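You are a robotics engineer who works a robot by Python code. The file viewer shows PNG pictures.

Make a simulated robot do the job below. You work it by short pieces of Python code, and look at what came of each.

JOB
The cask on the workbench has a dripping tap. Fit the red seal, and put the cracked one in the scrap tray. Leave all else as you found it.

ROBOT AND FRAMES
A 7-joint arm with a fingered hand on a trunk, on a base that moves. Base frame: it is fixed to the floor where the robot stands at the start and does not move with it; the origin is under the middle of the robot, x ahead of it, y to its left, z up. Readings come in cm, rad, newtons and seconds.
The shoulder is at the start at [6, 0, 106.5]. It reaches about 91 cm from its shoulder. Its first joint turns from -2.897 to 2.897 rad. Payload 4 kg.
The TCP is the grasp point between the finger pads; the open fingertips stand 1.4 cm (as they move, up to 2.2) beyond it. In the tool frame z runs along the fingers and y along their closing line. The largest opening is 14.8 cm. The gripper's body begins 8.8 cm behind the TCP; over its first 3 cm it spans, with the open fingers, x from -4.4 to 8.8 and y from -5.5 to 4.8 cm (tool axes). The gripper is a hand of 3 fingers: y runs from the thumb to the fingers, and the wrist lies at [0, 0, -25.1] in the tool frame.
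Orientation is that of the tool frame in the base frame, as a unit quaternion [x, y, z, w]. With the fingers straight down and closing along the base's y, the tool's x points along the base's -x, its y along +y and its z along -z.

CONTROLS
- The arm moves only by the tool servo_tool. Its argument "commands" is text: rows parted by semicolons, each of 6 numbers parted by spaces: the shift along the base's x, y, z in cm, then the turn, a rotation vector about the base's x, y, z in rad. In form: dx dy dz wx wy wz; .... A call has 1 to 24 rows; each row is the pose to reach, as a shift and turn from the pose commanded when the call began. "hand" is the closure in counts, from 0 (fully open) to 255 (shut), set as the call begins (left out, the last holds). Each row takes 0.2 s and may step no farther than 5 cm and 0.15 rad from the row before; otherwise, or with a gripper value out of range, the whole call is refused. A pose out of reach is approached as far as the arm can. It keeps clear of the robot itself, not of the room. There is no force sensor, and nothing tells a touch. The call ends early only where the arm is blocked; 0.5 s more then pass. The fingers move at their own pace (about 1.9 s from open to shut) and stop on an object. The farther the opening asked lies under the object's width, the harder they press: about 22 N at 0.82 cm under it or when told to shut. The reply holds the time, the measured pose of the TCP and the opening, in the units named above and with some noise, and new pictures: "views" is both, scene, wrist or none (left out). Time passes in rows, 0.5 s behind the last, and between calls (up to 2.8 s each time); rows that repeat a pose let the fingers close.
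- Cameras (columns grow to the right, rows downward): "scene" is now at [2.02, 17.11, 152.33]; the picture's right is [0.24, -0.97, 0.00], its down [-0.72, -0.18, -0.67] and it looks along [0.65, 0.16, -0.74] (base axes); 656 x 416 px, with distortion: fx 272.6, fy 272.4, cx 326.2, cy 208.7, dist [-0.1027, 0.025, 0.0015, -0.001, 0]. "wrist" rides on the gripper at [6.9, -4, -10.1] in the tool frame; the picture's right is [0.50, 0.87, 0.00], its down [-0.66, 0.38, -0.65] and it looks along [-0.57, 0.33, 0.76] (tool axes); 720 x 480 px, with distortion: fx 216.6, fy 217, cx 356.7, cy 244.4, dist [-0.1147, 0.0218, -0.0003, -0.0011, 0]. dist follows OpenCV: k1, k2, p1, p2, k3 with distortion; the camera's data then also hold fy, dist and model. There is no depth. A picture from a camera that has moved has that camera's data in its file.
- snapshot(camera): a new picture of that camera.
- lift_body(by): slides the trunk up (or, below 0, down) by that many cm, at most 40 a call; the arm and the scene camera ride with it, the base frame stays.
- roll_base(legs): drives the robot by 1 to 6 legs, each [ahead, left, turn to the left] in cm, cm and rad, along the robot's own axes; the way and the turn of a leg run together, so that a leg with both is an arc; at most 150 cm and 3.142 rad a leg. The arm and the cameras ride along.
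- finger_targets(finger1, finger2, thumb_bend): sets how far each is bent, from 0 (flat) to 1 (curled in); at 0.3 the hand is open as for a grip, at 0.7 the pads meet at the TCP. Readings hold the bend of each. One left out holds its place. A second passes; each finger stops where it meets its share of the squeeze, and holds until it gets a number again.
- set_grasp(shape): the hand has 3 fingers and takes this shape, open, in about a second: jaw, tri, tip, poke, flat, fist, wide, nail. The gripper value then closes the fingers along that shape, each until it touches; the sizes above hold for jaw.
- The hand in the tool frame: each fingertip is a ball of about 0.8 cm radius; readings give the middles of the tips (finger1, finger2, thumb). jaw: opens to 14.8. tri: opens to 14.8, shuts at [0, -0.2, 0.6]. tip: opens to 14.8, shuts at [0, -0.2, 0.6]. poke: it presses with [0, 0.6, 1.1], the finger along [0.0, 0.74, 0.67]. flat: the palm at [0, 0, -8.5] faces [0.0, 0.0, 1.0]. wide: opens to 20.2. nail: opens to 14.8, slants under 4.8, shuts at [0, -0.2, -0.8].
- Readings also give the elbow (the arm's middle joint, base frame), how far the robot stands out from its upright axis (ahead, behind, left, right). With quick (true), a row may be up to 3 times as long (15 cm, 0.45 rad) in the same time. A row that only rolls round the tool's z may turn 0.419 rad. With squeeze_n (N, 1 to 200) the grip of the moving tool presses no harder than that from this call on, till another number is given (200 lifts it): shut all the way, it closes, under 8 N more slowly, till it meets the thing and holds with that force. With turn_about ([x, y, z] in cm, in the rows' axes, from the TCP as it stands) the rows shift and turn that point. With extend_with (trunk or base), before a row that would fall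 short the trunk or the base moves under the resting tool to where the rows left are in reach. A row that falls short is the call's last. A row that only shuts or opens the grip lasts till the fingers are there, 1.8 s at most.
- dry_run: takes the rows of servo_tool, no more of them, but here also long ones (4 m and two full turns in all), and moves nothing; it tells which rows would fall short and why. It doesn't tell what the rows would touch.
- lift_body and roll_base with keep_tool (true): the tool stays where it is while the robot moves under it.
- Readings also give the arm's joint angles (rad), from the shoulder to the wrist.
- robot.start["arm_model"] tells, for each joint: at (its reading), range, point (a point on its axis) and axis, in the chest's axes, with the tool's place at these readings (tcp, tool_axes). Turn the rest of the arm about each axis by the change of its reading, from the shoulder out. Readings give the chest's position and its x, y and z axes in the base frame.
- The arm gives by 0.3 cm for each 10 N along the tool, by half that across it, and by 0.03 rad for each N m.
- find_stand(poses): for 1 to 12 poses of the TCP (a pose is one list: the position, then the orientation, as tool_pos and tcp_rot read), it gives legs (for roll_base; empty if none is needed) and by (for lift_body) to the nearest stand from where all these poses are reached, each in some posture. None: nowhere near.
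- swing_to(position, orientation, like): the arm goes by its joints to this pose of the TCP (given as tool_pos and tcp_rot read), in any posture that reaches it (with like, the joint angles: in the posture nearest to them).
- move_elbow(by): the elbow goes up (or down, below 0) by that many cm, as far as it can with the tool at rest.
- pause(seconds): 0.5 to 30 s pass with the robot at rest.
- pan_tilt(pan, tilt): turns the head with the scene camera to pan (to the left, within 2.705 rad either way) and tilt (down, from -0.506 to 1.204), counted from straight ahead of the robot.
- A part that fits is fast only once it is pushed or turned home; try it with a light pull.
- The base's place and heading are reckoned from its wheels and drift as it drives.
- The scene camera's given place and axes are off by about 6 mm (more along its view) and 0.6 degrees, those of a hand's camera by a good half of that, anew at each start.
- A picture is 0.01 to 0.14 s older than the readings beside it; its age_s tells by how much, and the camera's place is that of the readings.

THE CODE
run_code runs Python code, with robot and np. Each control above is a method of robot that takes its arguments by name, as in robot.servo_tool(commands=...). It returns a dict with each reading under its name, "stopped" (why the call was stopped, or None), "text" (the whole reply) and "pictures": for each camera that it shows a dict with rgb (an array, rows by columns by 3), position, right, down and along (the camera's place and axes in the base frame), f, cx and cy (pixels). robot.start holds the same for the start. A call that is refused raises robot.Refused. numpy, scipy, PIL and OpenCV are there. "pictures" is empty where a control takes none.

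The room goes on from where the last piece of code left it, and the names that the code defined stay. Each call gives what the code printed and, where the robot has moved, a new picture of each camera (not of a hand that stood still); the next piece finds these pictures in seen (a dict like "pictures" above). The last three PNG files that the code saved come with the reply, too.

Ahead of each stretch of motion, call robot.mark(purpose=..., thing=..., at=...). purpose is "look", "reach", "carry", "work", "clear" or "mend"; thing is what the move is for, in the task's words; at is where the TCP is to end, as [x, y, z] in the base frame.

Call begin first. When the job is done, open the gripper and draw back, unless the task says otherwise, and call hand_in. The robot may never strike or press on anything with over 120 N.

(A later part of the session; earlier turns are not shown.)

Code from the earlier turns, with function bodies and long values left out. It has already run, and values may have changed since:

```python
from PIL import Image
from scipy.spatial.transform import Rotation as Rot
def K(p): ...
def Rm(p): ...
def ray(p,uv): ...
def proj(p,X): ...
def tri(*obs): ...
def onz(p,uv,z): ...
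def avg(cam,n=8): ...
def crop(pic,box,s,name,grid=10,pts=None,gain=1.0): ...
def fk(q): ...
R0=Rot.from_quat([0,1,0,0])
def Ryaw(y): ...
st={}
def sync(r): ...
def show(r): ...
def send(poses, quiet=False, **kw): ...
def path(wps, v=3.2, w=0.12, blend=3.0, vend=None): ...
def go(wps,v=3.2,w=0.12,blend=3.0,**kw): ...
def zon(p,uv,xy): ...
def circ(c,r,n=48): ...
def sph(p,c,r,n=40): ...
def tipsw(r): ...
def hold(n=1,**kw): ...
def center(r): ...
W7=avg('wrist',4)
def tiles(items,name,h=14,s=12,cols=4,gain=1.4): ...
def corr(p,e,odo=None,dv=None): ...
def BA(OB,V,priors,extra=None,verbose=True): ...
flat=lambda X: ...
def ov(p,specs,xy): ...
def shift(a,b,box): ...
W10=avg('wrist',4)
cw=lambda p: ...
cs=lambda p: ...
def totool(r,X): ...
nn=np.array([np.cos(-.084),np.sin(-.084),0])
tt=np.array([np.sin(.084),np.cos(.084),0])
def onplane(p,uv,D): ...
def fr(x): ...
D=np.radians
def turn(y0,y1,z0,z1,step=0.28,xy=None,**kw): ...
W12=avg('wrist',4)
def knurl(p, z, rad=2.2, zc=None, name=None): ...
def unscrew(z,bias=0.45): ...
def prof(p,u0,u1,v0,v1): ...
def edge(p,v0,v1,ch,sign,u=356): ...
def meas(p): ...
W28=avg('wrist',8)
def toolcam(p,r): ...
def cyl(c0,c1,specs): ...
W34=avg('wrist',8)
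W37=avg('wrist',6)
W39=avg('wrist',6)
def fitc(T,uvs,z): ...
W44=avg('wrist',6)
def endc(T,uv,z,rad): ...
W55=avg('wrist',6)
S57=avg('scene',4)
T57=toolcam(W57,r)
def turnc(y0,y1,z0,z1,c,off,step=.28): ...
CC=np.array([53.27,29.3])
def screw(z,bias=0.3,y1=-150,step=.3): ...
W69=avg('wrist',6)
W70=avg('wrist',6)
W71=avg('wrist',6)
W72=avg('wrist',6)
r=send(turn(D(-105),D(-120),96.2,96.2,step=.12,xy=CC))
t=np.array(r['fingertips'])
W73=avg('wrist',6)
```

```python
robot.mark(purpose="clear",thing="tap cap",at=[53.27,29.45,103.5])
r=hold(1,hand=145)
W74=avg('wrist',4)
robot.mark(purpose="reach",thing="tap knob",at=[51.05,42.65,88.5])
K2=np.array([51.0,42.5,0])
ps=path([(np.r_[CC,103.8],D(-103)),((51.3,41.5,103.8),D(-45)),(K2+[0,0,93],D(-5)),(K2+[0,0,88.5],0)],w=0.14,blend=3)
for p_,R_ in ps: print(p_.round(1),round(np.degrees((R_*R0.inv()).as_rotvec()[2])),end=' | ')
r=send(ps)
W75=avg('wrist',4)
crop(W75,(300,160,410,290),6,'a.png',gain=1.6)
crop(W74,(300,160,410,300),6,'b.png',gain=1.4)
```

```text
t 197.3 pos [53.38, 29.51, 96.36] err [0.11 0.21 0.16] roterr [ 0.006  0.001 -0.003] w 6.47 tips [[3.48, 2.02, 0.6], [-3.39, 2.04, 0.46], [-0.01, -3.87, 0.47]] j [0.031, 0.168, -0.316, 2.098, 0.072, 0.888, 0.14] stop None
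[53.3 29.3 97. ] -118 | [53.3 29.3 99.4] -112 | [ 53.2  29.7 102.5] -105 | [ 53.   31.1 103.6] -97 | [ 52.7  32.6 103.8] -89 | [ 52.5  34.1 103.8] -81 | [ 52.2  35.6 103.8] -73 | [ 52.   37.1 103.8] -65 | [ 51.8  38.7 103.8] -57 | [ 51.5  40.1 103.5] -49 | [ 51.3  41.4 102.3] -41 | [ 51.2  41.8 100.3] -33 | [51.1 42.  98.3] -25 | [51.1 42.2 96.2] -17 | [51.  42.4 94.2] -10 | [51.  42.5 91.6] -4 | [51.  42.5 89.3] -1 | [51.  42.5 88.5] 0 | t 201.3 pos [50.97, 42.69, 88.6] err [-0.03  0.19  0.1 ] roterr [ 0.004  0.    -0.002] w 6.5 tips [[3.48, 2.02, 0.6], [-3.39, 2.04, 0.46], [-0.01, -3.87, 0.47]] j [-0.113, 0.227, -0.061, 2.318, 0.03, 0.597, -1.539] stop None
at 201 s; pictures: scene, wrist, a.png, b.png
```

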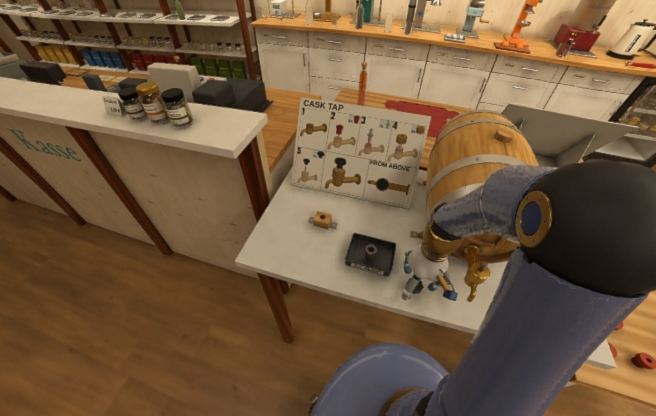

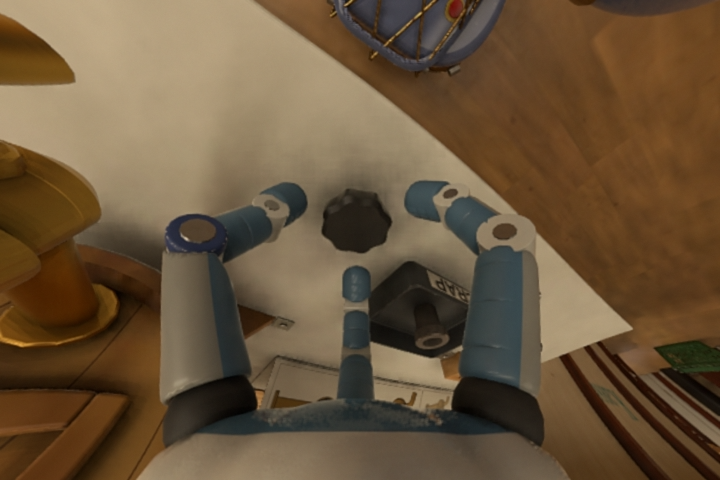

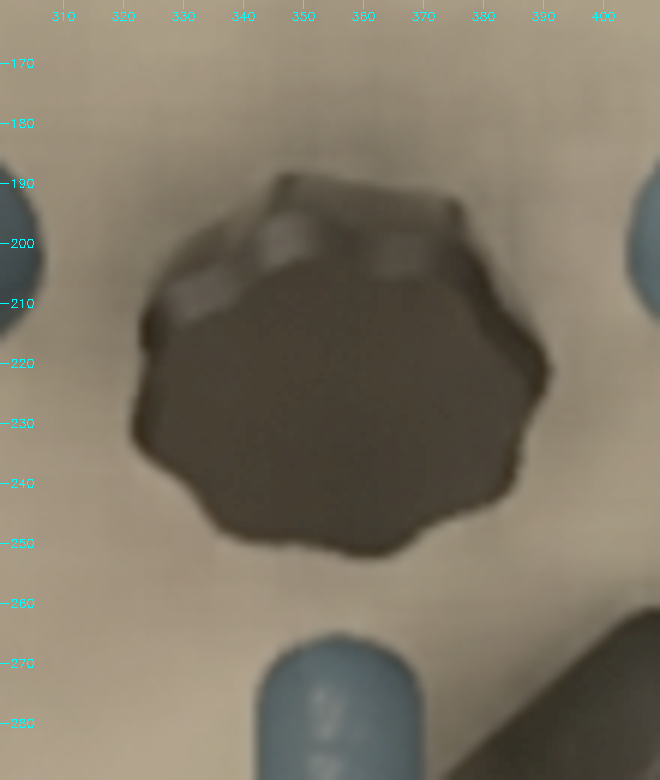

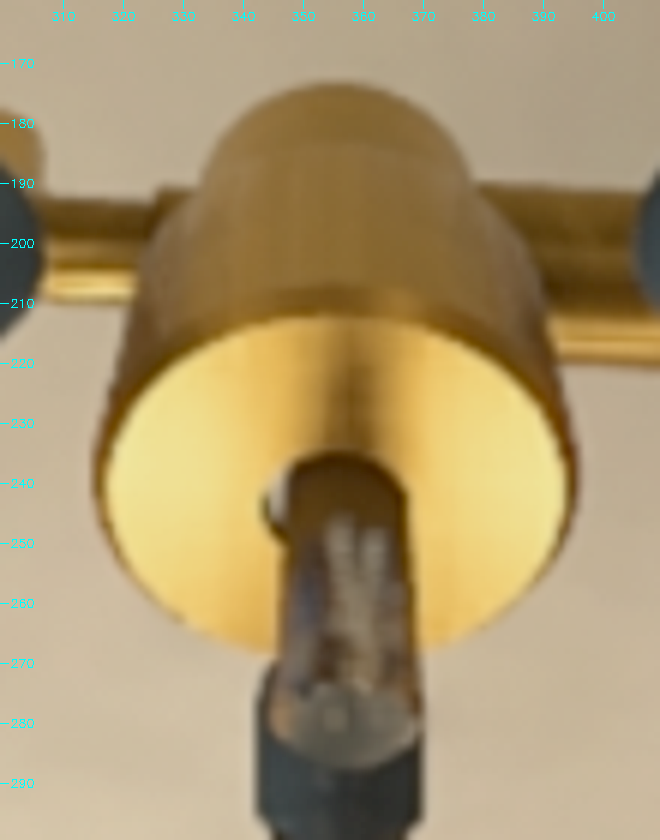

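```python
r=send([(K2+[0,0,88.33],Ryaw(0))],hand=255)
if r['gripper_width']>4.6 or True:
    pass
print(center(r))
if r['gripper_width']>4.3: r=hold(1);print(center(r))
W76=avg('wrist',4)
crop(W76,(300,160,410,290),6,'a.png',gain=1.6)
```

```text
t 202.0 pos [51.04, 42.66, 88.55] err [0.04 0.16 0.22] roterr [ 0.004 -0.002 -0.002] w 5.49 tips [[2.99, 1.75, 0.58], [-2.91, 1.64, 0.5], [-0.04, -3.45, 0.55]] j [-0.113, 0.229, -0.061, 2.32, 0.03, 0.592, -1.538] stop None
(array([ 0.07, -0.03]), np.float64(2.62), array([50.97, 42.63, 88.01]))
t 203.6 pos [51.05, 42.67, 88.58] err [0.05 0.17 0.25] roterr [ 0.004 -0.002 -0.002] w 3.95 tips [[2.34, 1.42, 0.63], [-2.33, 1.35, 0.47], [0.05, -2.73, 0.59]] j [-0.113, 0.229, -0.061, 2.32, 0.03, 0.592, -1.538] stop None
(array([ 0.03, -0.01]), np.float64(1.92), array([51.03, 42.66, 88.02]))
at 204 s; pictures: scene, wrist, a.png
```

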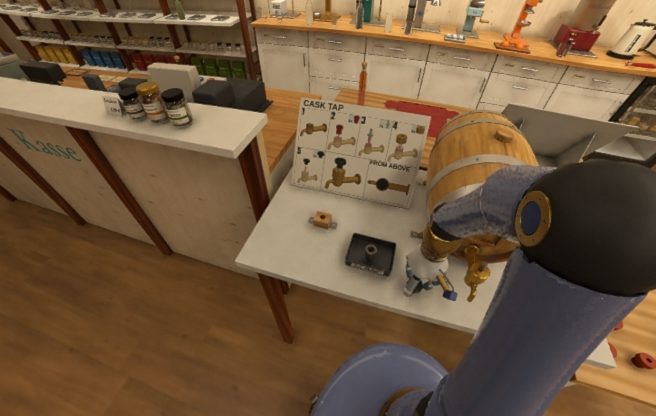

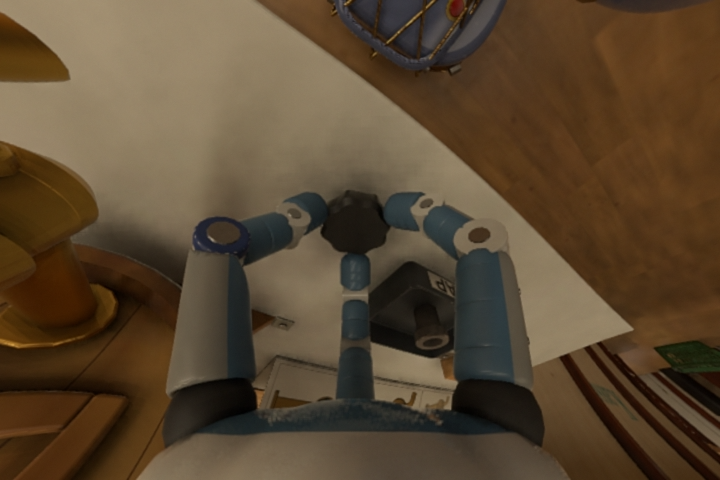

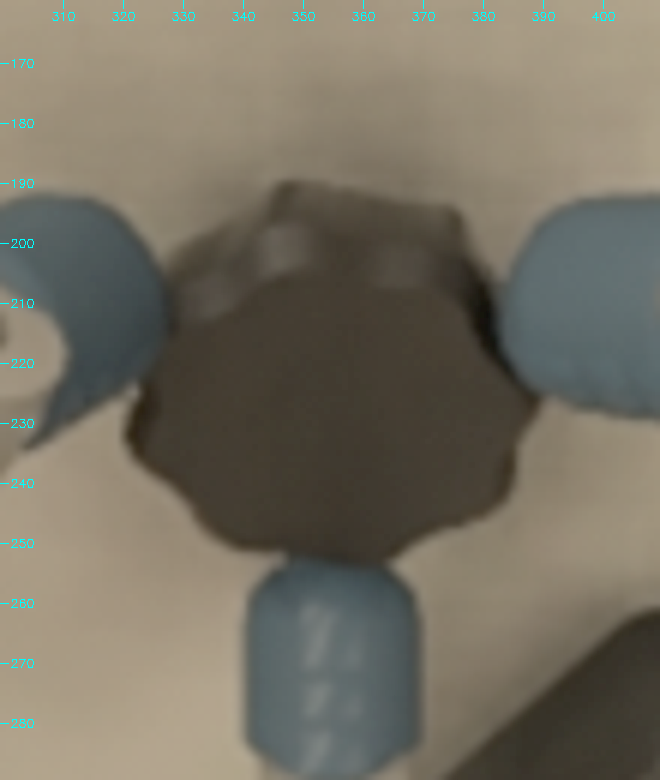

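```python
robot.mark(purpose="carry",thing="tap knob",at=[53.35,29.42,101.6])
T9=np.array([53.37,29.27,0])
ps=path([(K2+[0.2,-0.5,106.3],0),(T9+[0,0,106.3],0)],blend=5)
for p_,R_ in ps: print(p_.round(1),end=' | ')
r=send(ps);print(center(r))
W77=avg('wrist',6);print(shift(W76,W77,(335,195,378,250)))
Image.fromarray(np.hstack([np.array(Image.fromarray(p['rgb']).crop((310,130,405,275)).resize((570,870),Image.BICUBIC)) for p in (W7,W77)])).save('a.png')
crop(W77,(315,140,400,260),9,'b.png',gain=1.6)
```

```text
[51.  42.5 89.1] | [51.  42.4 91.2] | [51.1 42.3 94.1] | [51.1 42.3 97.1] | [ 51.1  42.2 100. ] | [ 51.2  41.9 102.8] | [ 51.4  40.5 105.3] | [ 51.9  37.9 106.2] | [ 52.4  35.  106.3] | [ 52.9  32.1 106.3] | [ 53.2  30.  106.3] | [ 53.4  29.3 106.3] | t 206.5 pos [53.58, 29.43, 106.2] err [ 0.21  0.16 -0.1 ] roterr [ 0.004  0.002 -0.002] w 1.86 tips [[1.65, 0.93, 0.59], [-1.58, 0.91, 0.61], [0.04, -1.76, 0.66]] j [0.075, 0.045, -0.25, 1.906, 0.014, 1.194, -1.895] stop None
(array([0.04, 0.07]), np.float64(1.03), array([ 53.54,  29.5 , 105.58]))
(array([ 8.  , -2.75]), 0.416)
at 207 s; pictures: scene, wrist, a.png, b.png
```

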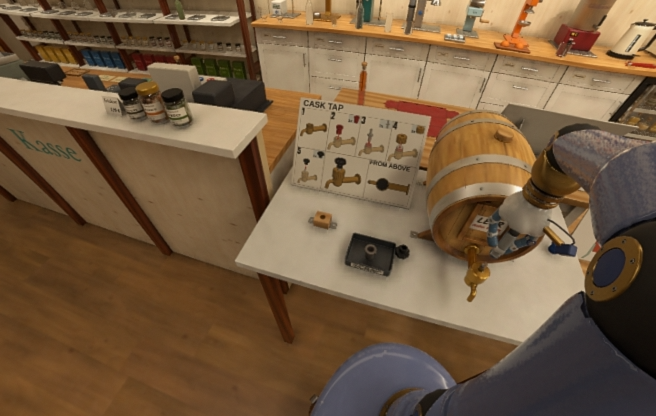

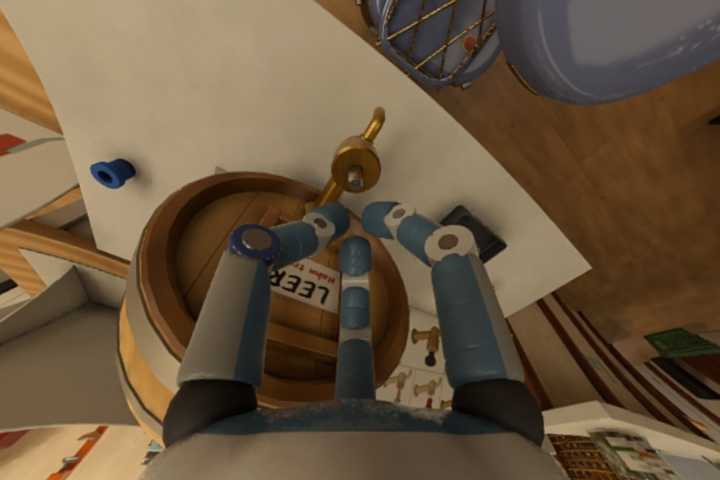

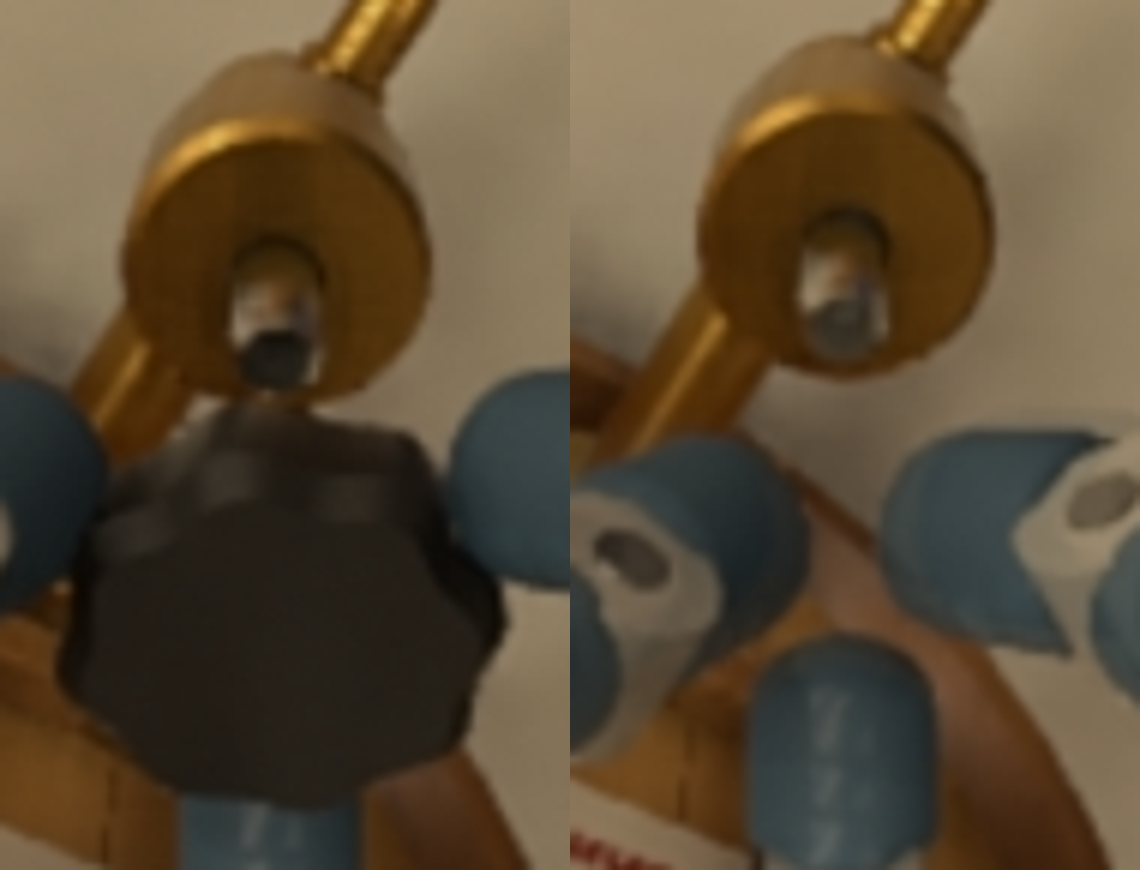

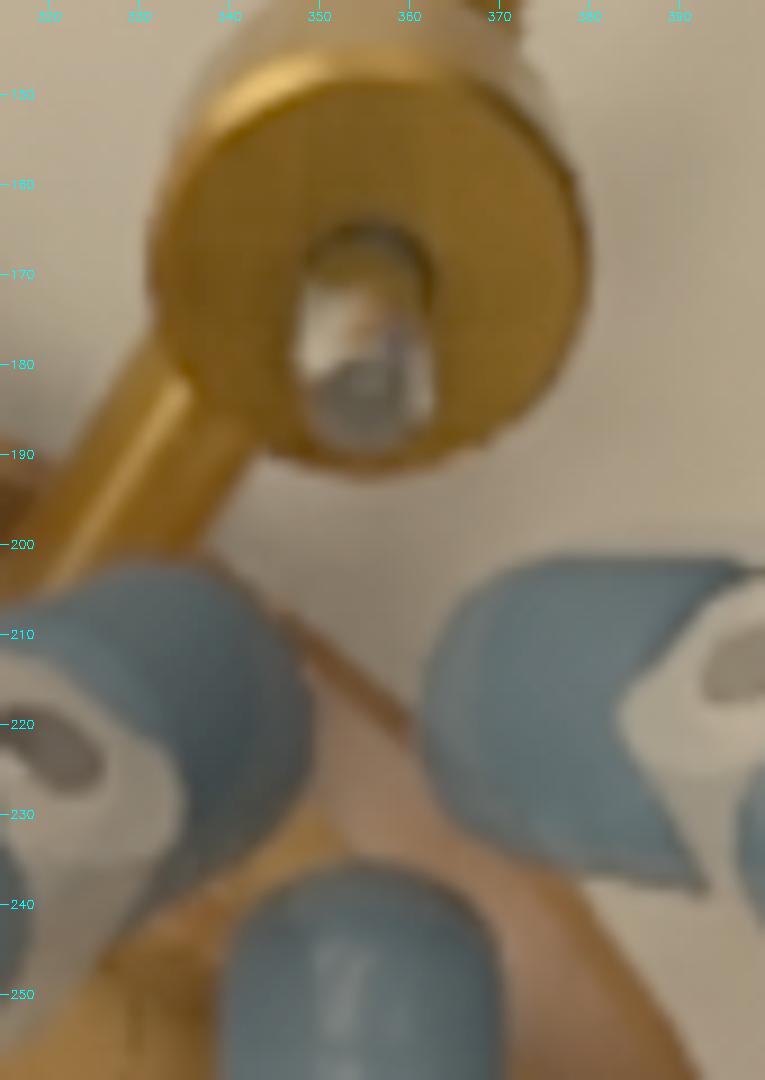

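```python
r=robot.pause(seconds=1.0);show(r)
S78=avg('scene',8);W78=avg('wrist',6)
crop(S78,(340,220,440,300),10,'a.png',gain=1.7)
crop(W78,(400,170,530,290),8,'b.png',gain=1.7)
crop(S57,(340,220,440,300),10,'c.png',gain=1.7)
```

```text
t 207.9 pos [53.58, 29.45, 106.2] err [ 0.21  0.18 -0.1 ] roterr [ 0.004  0.002 -0.002] w 0.0 tips [[0.47, 0.27, 0.59], [-0.53, 0.28, 0.73], [0.04, -0.59, 0.5]] j [0.075, 0.045, -0.248, 1.906, 0.012, 1.194, -1.894] stop None
at 208 s; pictures: scene, wrist, a.png, b.png, c.png
```

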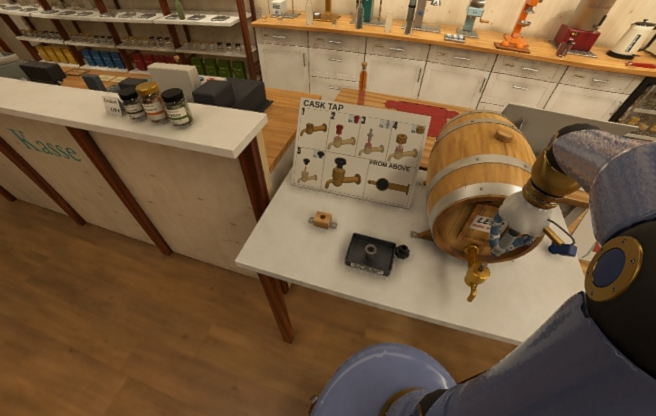

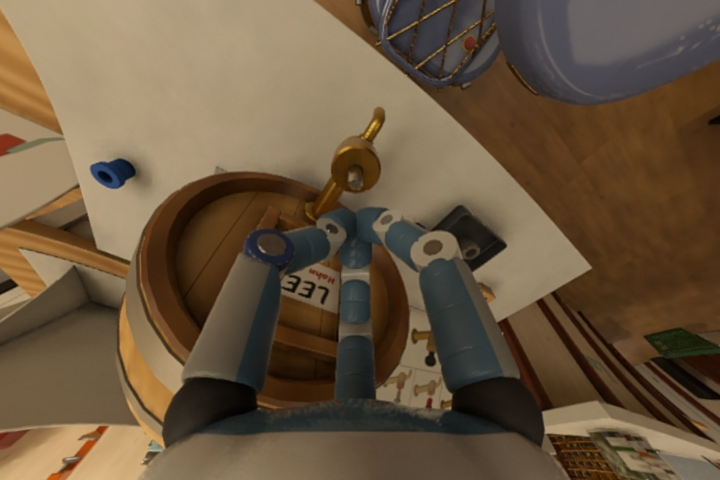

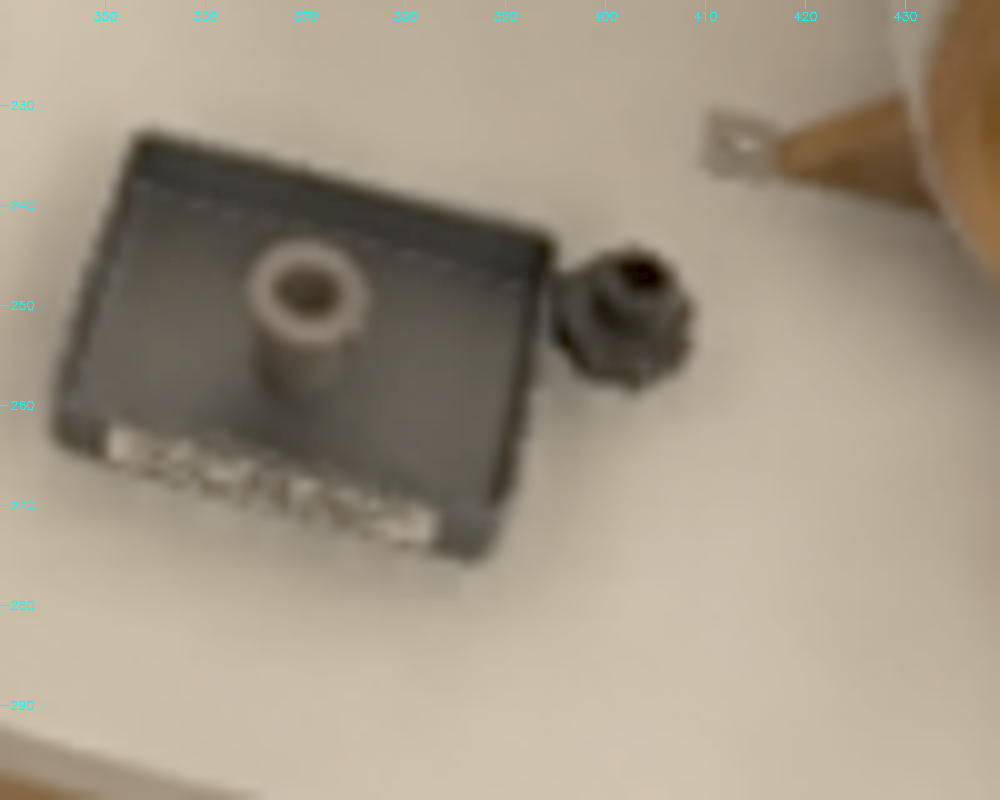

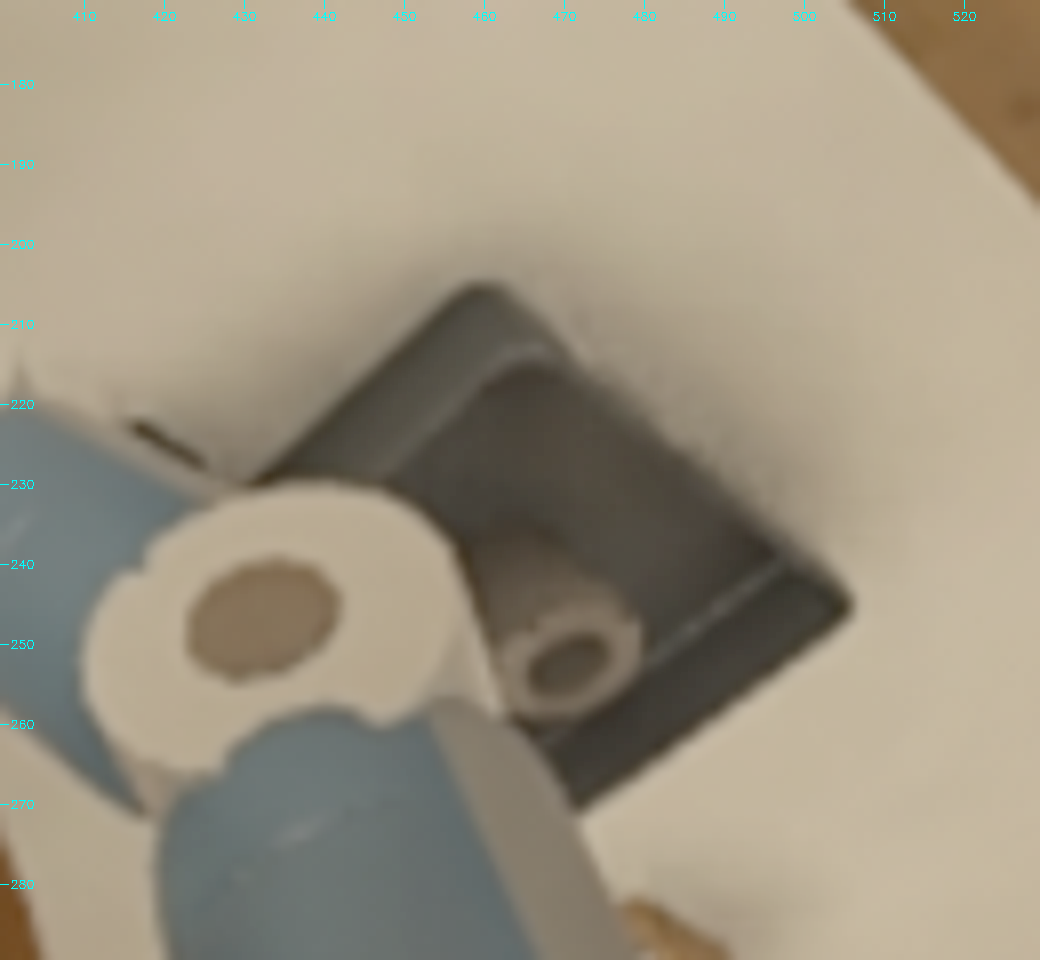

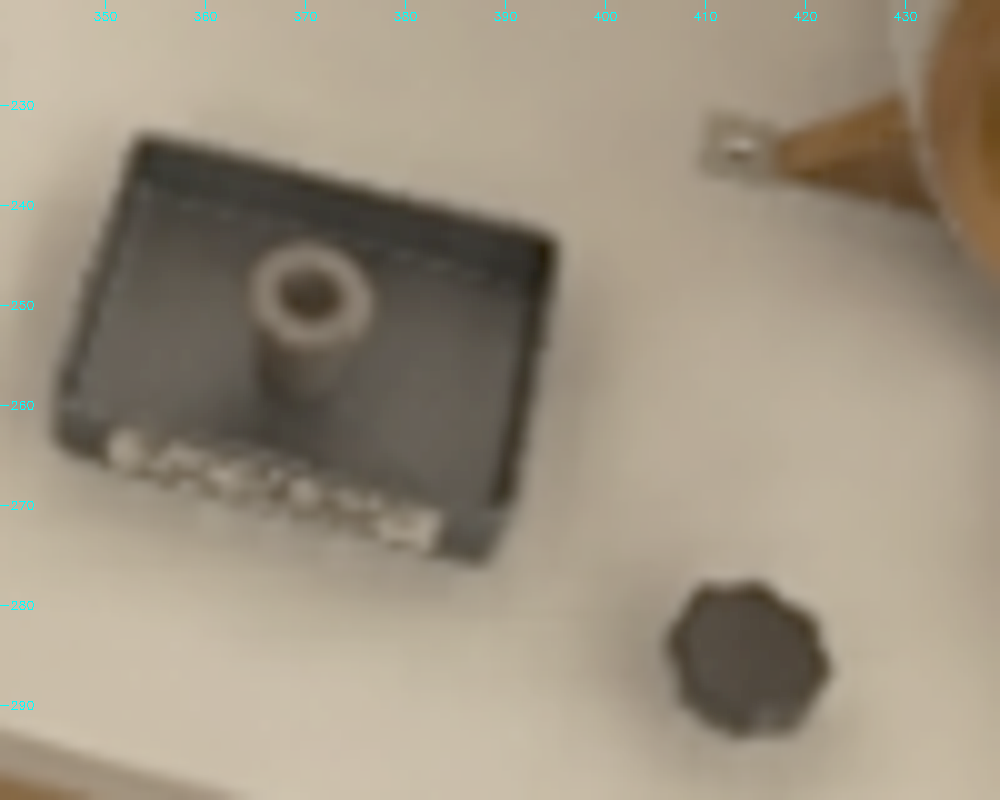

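```python
print('neck end',[onz(cs(S78),(403.6,246.7),z) for z in (88.2,88.4)],'disc',onz(cs(S78),(401.8,251.6),86.85),onz(cs(S78),(401.6,252.2),86.2))
print('check: upright knob',onz(cs(S57),(414.7,285.3),88.4),'tray BR',onz(cs(S78),(395,243.2),88.4),onz(cs(S57),(395.3,243),88.4),'tray FR',onz(cs(S78),(390,270),88.4))
KP=(51.0,42.65)
sp=[(85.55,0.95),(87.1,0.95),(87.1,2.0),(88.4,2.0)]
ims=[]
for i,(p,box) in enumerate([(W55,(598,312,658,362)),(W28,(595,310,655,360)),(W44,(530,305,590,355)),(W39,(450,190,510,240))]):
    crop(p,box,10,'t.png',gain=2.0,pts=None);ims.append(np.array(Image.open('t.png')))
Image.fromarray(np.vstack([np.hstack(ims[:2]),np.hstack(ims[2:])])).save('a.png')
im=Image.fromarray((255*(W37['rgb']/255.)**(1/1.8)).astype(np.uint8)).crop((225,290,335,410)).rotate(180).resize((880,960),Image.BICUBIC);im.save('b.png')
im=Image.fromarray((255*(W34['rgb']/255.)**(1/1.8)).astype(np.uint8)).crop((290,340,350,395)).rotate(180).resize((900,825),Image.BICUBIC);im.save('c.png')
```

```text
neck end [array([62.24, 46.41, 88.2 ]), array([62.09, 46.45, 88.4 ])] disc [61.4  46.58 86.85] [61.64 46.52 86.2 ]
check: upright knob [50.75 42.85 88.4 ] tray BR [62.72 48.95 88.4 ] [62.87 48.85 88.4 ] tray FR [53.69 49.55 88.4 ]
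at 208 s; pictures: a.png, b.png, c.png
```

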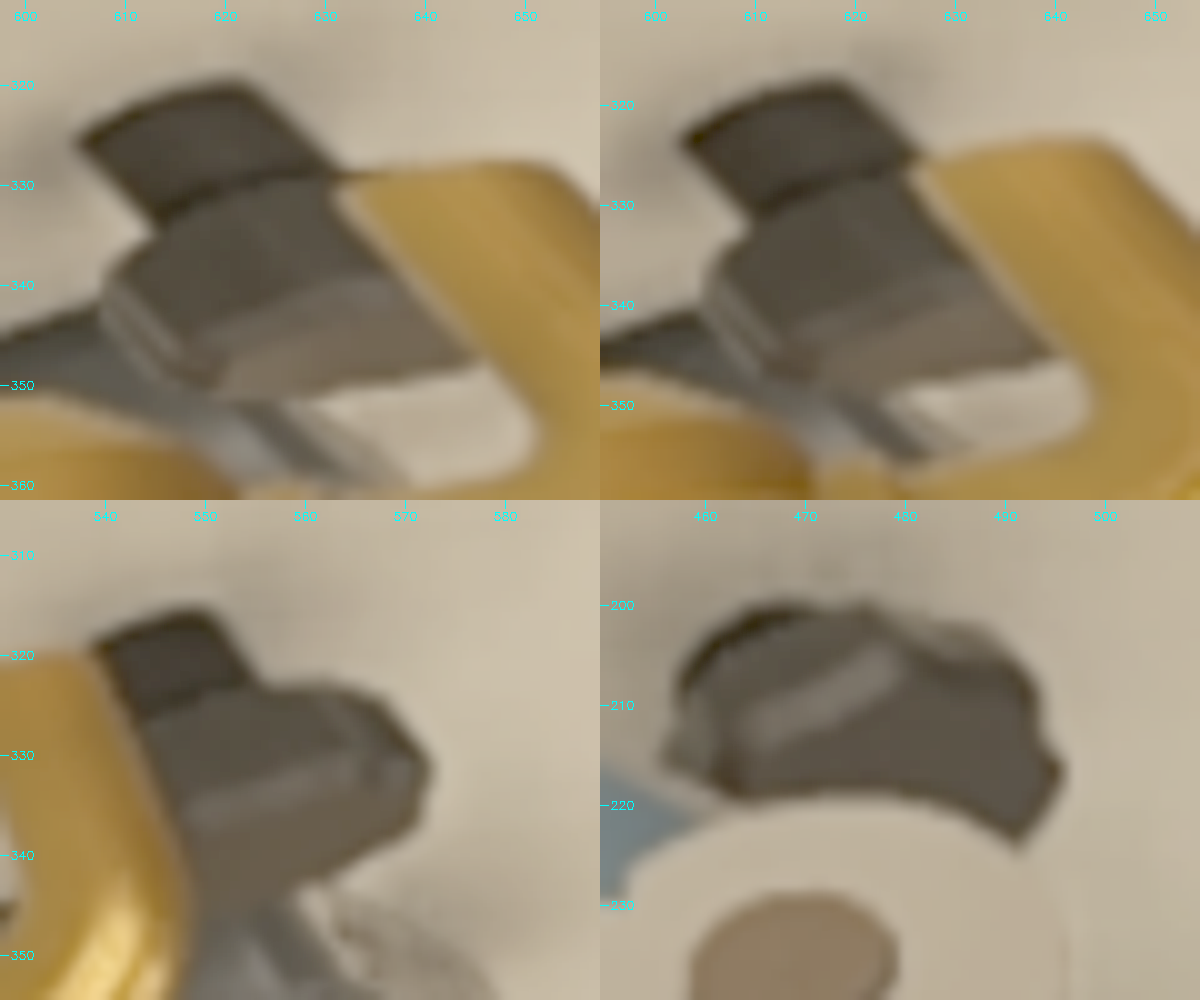

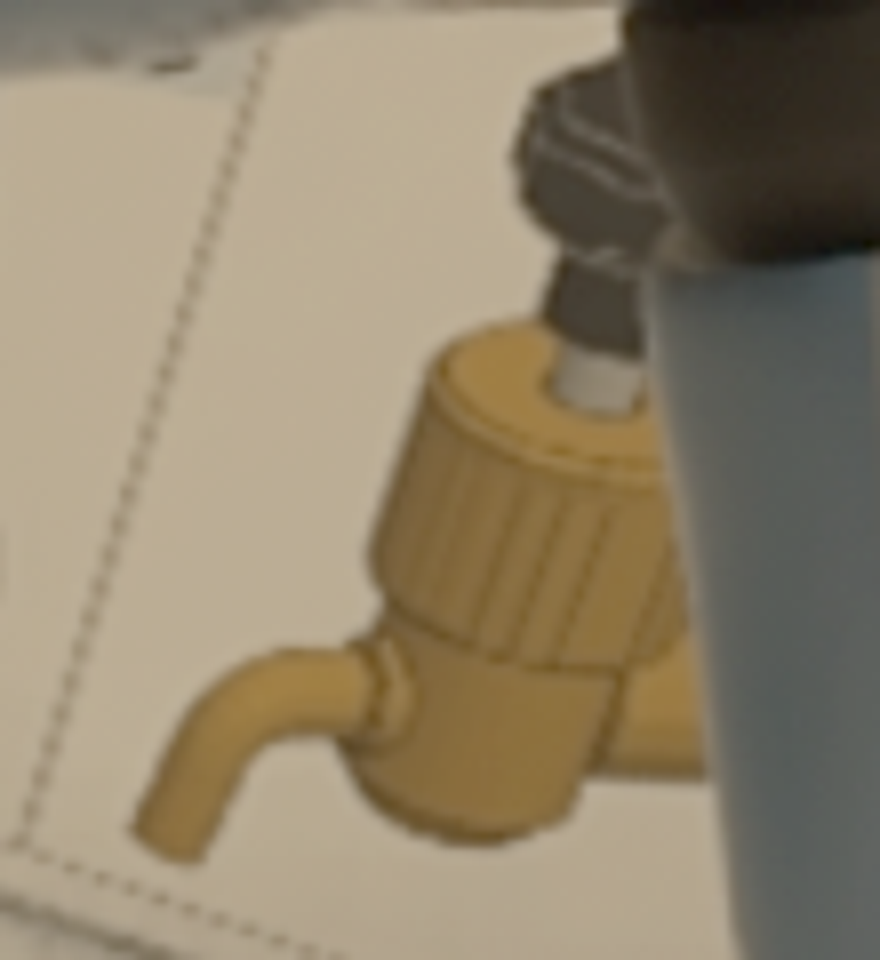

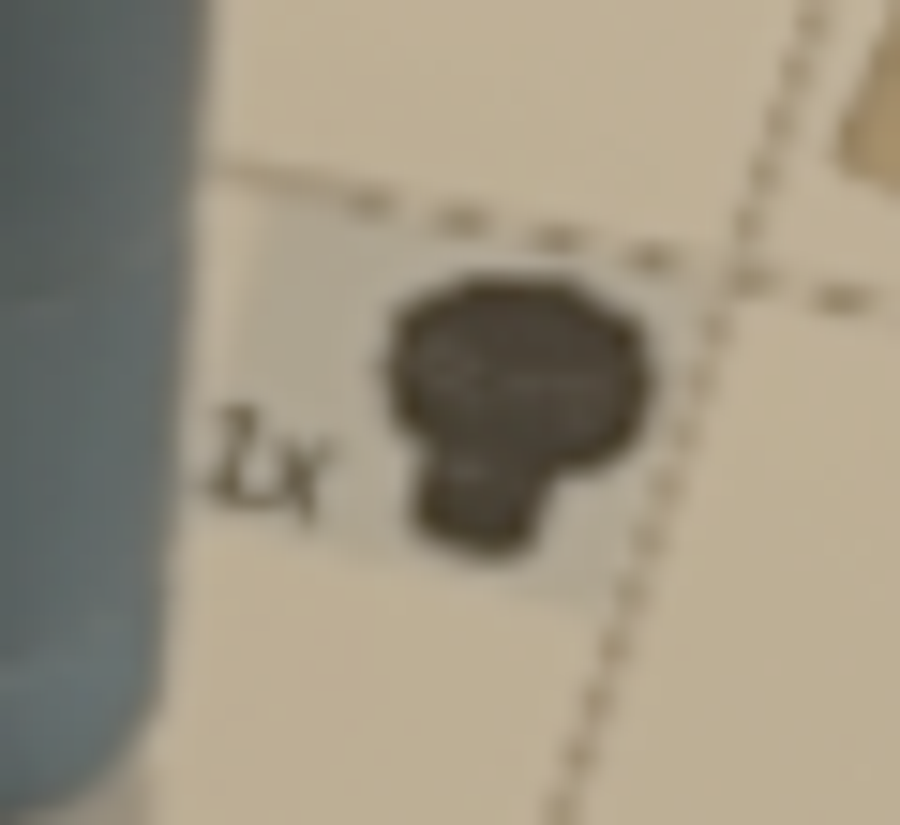

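```python
def anchor(p,c,uv):
    # shift the camera's principal point so that c lands on uv
    q=dict(p);d=np.array(uv)-proj(p,c)[0];q['cx']=p['cx']+d[0];q['cy']=p['cy']+d[1];return q
ims=[]
for p,box,uv in [(W55,(598,312,658,362),(614.3,324.2)),(W44,(530,305,590,355),(545.3,319.2))]:
    q=anchor(cw(p),(*KP,85.5),uv)
    crop(p,box,10,'t.png',gain=2.0,pts=ov(q,[(85.5,.95),(87.25,1.85),(87.45,2.0),(88.3,2.0),(88.55,1.8)],KP));ims.append(np.array(Image.open('t.png')))
    print(proj(q,[(*KP,85.5),(*KP,86.5),(*KP,87.5),(*KP,88.5)]).round(1))
Image.fromarray(np.hstack(ims)).resize((1500,625),Image.BICUBIC).save('a.png')
crop(W12,(320,0,400,30),10,'b.png',gain=2)
crop(W10,(310,180,400,275),9,'c.png',gain=2.2)
```

```text
[[614.3 324.2]
 [621.1 331.1]
 [628.6 338.5]
 [637.  346.6]]
[[545.3 319.2]
 [549.5 325.7]
 [553.9 332.4]
 [558.5 339.5]]
at 208 s; pictures: a.png, b.png, c.png
```

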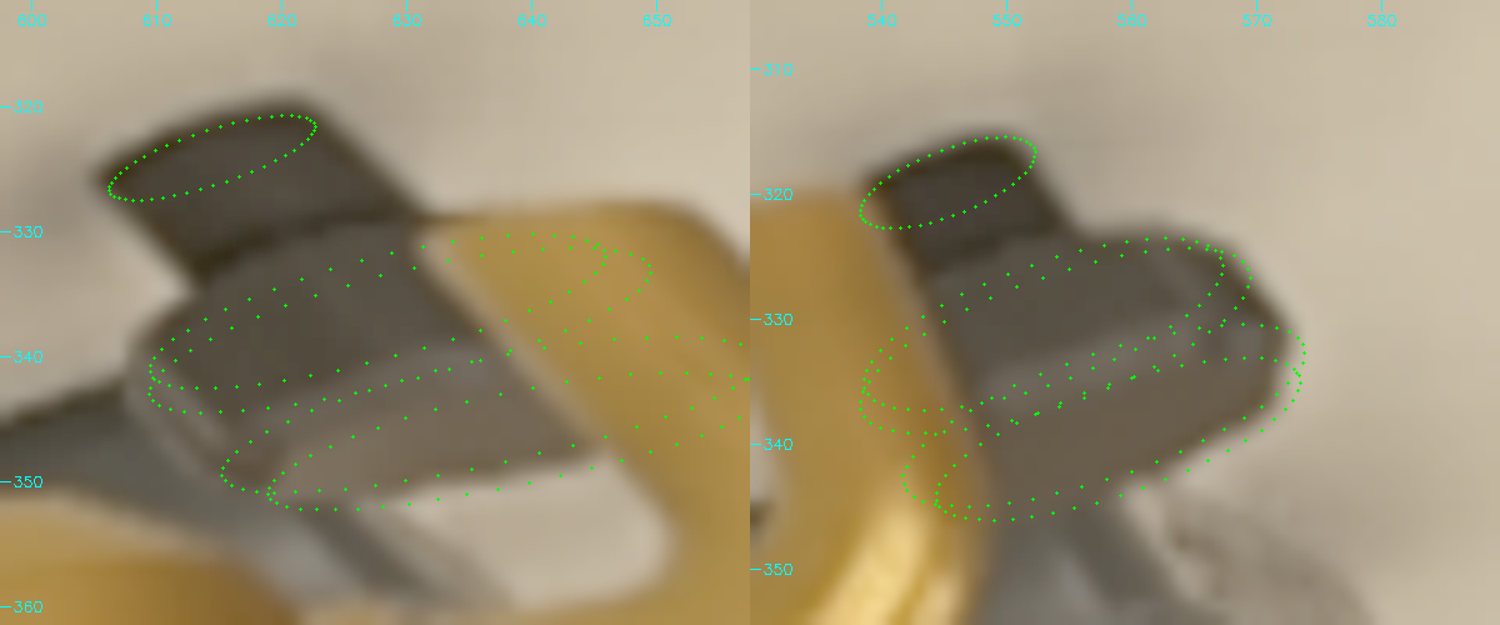

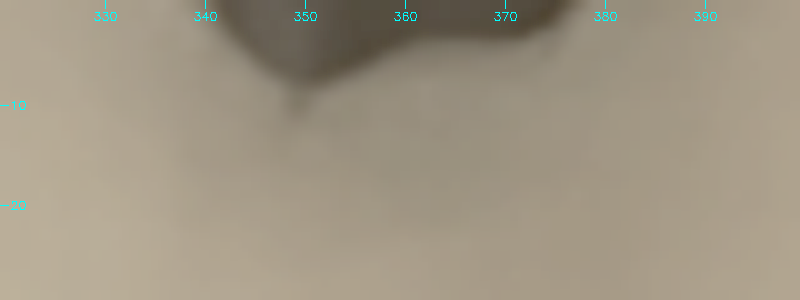

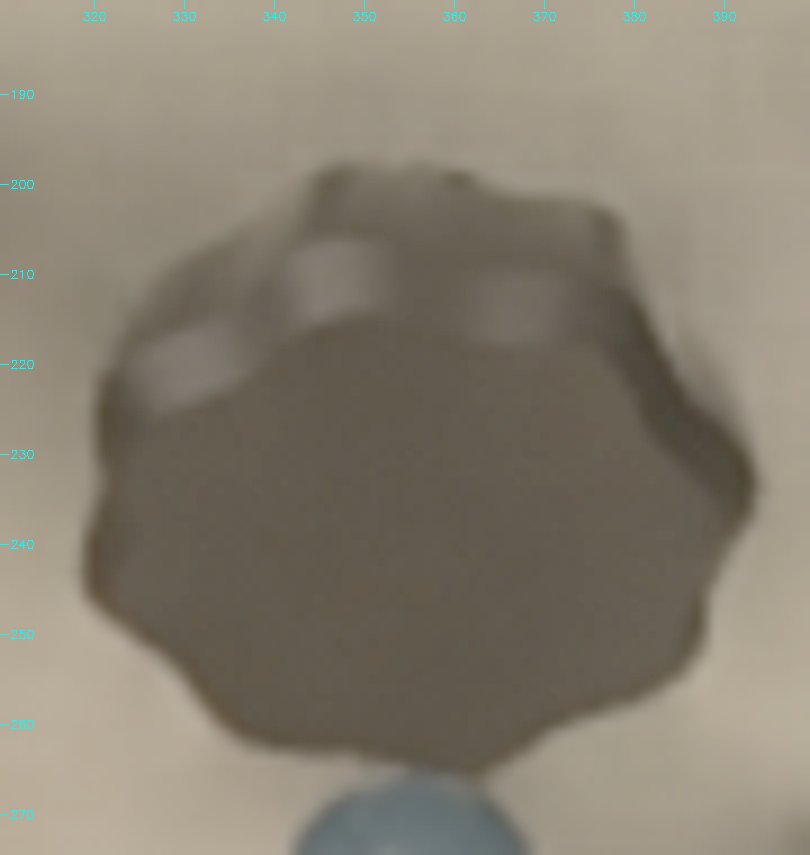

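```python
TC=T57
n1=np.array([0.5,-0.866,0]);e1=np.array([.866,.5,0])
for t_,dj,kn in [(8.2,(510,174),(526,231)),(4.1,(453,192),(506,232)),(2.7,(428,200.5),(481,234)),(2.1,(416,205),(469,236)),(1.3,(400,213),(449,241))]:
    out=[]
    for uv,off in((dj,0.9),(kn,1.05)):
        o,d=ray(TC,uv);k=(off-o@n1)/(d@n1);Xk=o+k*d;out.append((round(Xk@e1,2),round(Xk[2],2)))
    print(t_,out)
```

```text
8.2 [(np.float64(7.8), np.float64(-2.14)), (np.float64(6.62), np.float64(-5.27))]
4.1 [(np.float64(5.56), np.float64(-1.66)), (np.float64(6.14), np.float64(-5.01))]
2.7 [(np.float64(4.46), np.float64(-1.46)), (np.float64(5.48), np.float64(-4.7))]
2.1 [(np.float64(3.9), np.float64(-1.39)), (np.float64(5.12), np.float64(-4.58))]
1.3 [(np.float64(3.08), np.float64(-1.45)), (np.float64(4.47), np.float64(-4.45))]
at 208 s; pictures: none, as the robot has not moved
```

```python
def Rl(psi,beta,th): return Rot.from_rotvec(D(th)*np.array([-np.sin(D(beta)),np.cos(D(beta)),0]))*Ryaw(D(psi))
def handpts(tf,tt_):
    out=[]
    for e,t_ in (((.866,.5,0),tf),((-.866,.5,0),tf),((0,-1,0),tt_)):
        e=np.array(e);z=np.array([0,0,1.])
        rd=np.interp(t_,[1.3,2.7,4.1,8.2],[3.08,4.46,5.56,7.8]);rk=np.interp(t_,[1.3,2.7,4.1,8.2],[4.47,5.48,6.14,6.62]);zk=np.interp(t_,[1.3,2.7,4.1,8.2],[-4.45,-4.7,-5,-5.27])
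        J=[(e*t_+z*.6,.85),(e*rd-z*1.45,1.0),(e*rk+z*zk,1.35),(e*3.9-z*9.5,1.5)]
        for (a,ra),(b,rb) in zip(J[:-1],J[1:]):
            for f in np.linspace(0,1,6): out.append((*(a+(b-a)*f),ra+(rb-ra)*f))
    for zz,rad in ((-12.5,4.8),(-16,4.4),(-20,4),(-25,5.5)): out.append((0,0,zz,rad))
    out.append((7.3,-4.2,-11,2.2))
    return np.array(out)
TRAY=np.array([[62.8,48.75],[53.6,49.45],[54.5,61.9],[63.8,61.1]])
def clear(p,R,tf,tt_):
    H=handpts(tf,tt_);P=np.array(p)+R.apply(H[:,:3]);rad=H[:,3];res={}
    res['table']=(P[:,2]-rad-85.5)[P[:,0]+rad>41.5+(P[:,1]+6.3)*.0625].min(initial=99)
    a=(P-[53.12,29.48,0])@nn-7.96;l=np.hypot((P-[53.12,29.48,0])@tt-.28,P[:,2]-101.73)
    aa=np.linspace(0,38,77);rr=12.4+3.4*(1-((aa-19)/19)**2)
    res['cask']=(np.hypot(a[:,None]-aa,np.maximum(l[:,None]-rr,0)).min(1)-rad).min()
    W=np.array([[*(TRAY[i]+(TRAY[(i+1)%4]-TRAY[i])*f),z] for i in range(4) for f in np.linspace(0,1,30) for z in (86.5,87.5,88.4)]+[[58.3,55.3,89.6]])
    res['tray']=(np.linalg.norm(P[:,None]-W,axis=2).min(1)-rad).min()
    Bk=np.maximum(np.abs(P-[67.3,71.5,87])-[2.4,2.4,1.5],0);res['block']=(np.linalg.norm(Bk,axis=1)-rad).min()
    rho=np.hypot(P[:,0]-53.3,P[:,1]-29.45)
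    res['tap']=min((np.hypot(np.maximum(rho-2.25,0),np.maximum(np.abs(P[:,2]-94.3)-3.1,0))-rad).min(),(np.linalg.norm(P-[48.9,29.8,92],axis=1)-2-rad).min())
    return {k:round(float(v),1) for k,v in res.items()}
def dry(poses):
    return robot.dry_run(commands='; '.join(' '.join('%.4f'%v for v in np.r_[np.array(p)-st['p'],(R*st['R'].inv()).as_rotvec()]) for p,R in poses))['text']
def ub(beta): return np.array([np.cos(D(beta)),np.sin(D(beta)),0])
KN=np.array([62.0,46.3,85.5])
Rp=Rl(-100,170,20);Pg=KN-0.11*ub(170)+[0,0,2.54];Ppre=Pg-6*Rp.apply([0,0,1])
print('grasp',Pg,clear(Pg,Rp,2.2,3.9),'pre',Ppre,clear(Ppre,Rp,2.2,3.9))
Rr=Rl(55,145,65);Pr=np.array([56,74,87.6]);print('release',clear(Pr,Rr,1.6,3.2))
Rf=Rl(20,110,90);Pf=np.array([53.1,30,100.4]);print('final',clear(Pf,Rf,2.05,1.9))
seq=[((55,44,104),Rl(-70,170,5)),(Ppre,Rp),(Pg,Rp),(Pg+[-1,0,7],Rp),((58,58,95),Rl(-40,160,10)),((56,68,94),Rl(20,145,25)),((56,74,91),Rl(55,145,55)),(Pr,Rr),((56,74,93),Rl(55,145,20)),((56,74,87.5),Rl(55,145,15)),((56,74,95),Rl(55,145,25)),((53,45,105),Rl(25,115,75)),(Pf+[0,0,4],Rf),(Pf,Rf)]
print(dry(seq))
```

```text
grasp [62.10832885 46.2808987  88.04      ] {'table': -0.2, 'cask': 1.2, 'tray': 0.2, 'block': 16.7, 'tap': 11.3} pre [60.08738432 46.63724575 93.67815572] {'table': 5.4, 'cask': 0.8, 'tray': 3.1, 'block': 19.8, 'tap': 10.9}
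release {'table': 0.2, 'cask': 32.2, 'tray': 9.9, 'block': 6.7, 'tap': 39.1}
final {'table': 9.4, 'cask': 4.6, 'tray': 9.7, 'block': 22.8, 'tap': 0.7}
every row is in reach
fingertips at the last pose, as now bent (base frame): [[52.9, 29.4, 100.2], [53.8, 29.7, 100.2], [53.3, 29.7, 101.1]]
at 208 s; pictures: scene, wrist
```

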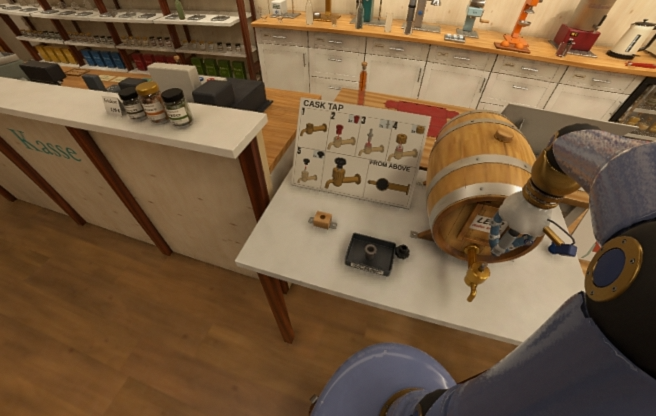

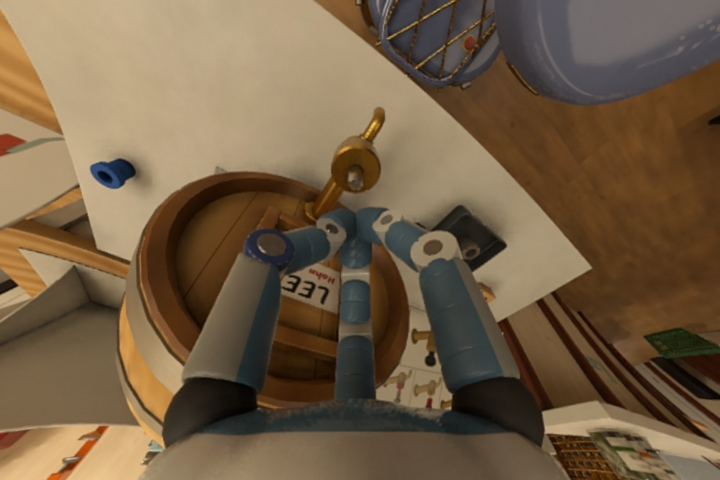

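```python
bt=lambda t_:round(0.3+(8.2-t_)/18.5,3)
Ppre=np.array([59.0,47.4,93.8])
robot.mark(purpose="mend",thing="tap knob",at=list(Ppre))
ps=path([((53.3,42,104.5),Rl(-60,170,8)),(Ppre,Rp)],w=0.14,blend=5)
print([min(clear(p_,R_,2.2,3.9)[k] for p_,R_ in ps) for k in ('cask','tray','tap','table')],len(ps))
if min(clear(p_,R_,2.2,3.9)['cask'] for p_,R_ in ps)>0.7:
    r=send(ps,hand=205,squeeze_n=6)
    r=robot.finger_targets(finger1=bt(2.2),finger2=bt(2.2),thumb_bend=bt(3.9));show(r);print(r['bend'])
    W79=avg('wrist',8);S79=avg('scene',4)
    crop(W79,(290,130,430,290),7,'a.png',gain=1.9)
```

```text
[2.0, 2.9, 6.5, 5.6] 15
t 211.4 pos [59.09, 47.64, 93.88] err [0.09 0.24 0.08] roterr [-0.002  0.001  0.005] w 2.93 tips [[1.89, 1.14, 0.53], [-1.85, 1.11, 0.53], [0.0, -2.22, 0.52]] j [-0.234, 0.154, 0.023, 2.26, -0.36, 0.433, 0.733] stop None
t 212.7 pos [59.08, 47.63, 93.85] err [0.08 0.23 0.05] roterr [ 0.004  0.002 -0.002] w 3.55 tips [[1.89, 1.14, 0.53], [-1.85, 1.11, 0.53], [0.0, -3.61, 0.55]] j [-0.23, 0.154, 0.024, 2.26, -0.349, 0.431, 0.728] stop None
[0.62, 0.62, 0.55]
at 213 s; pictures: scene, wrist, a.png
```

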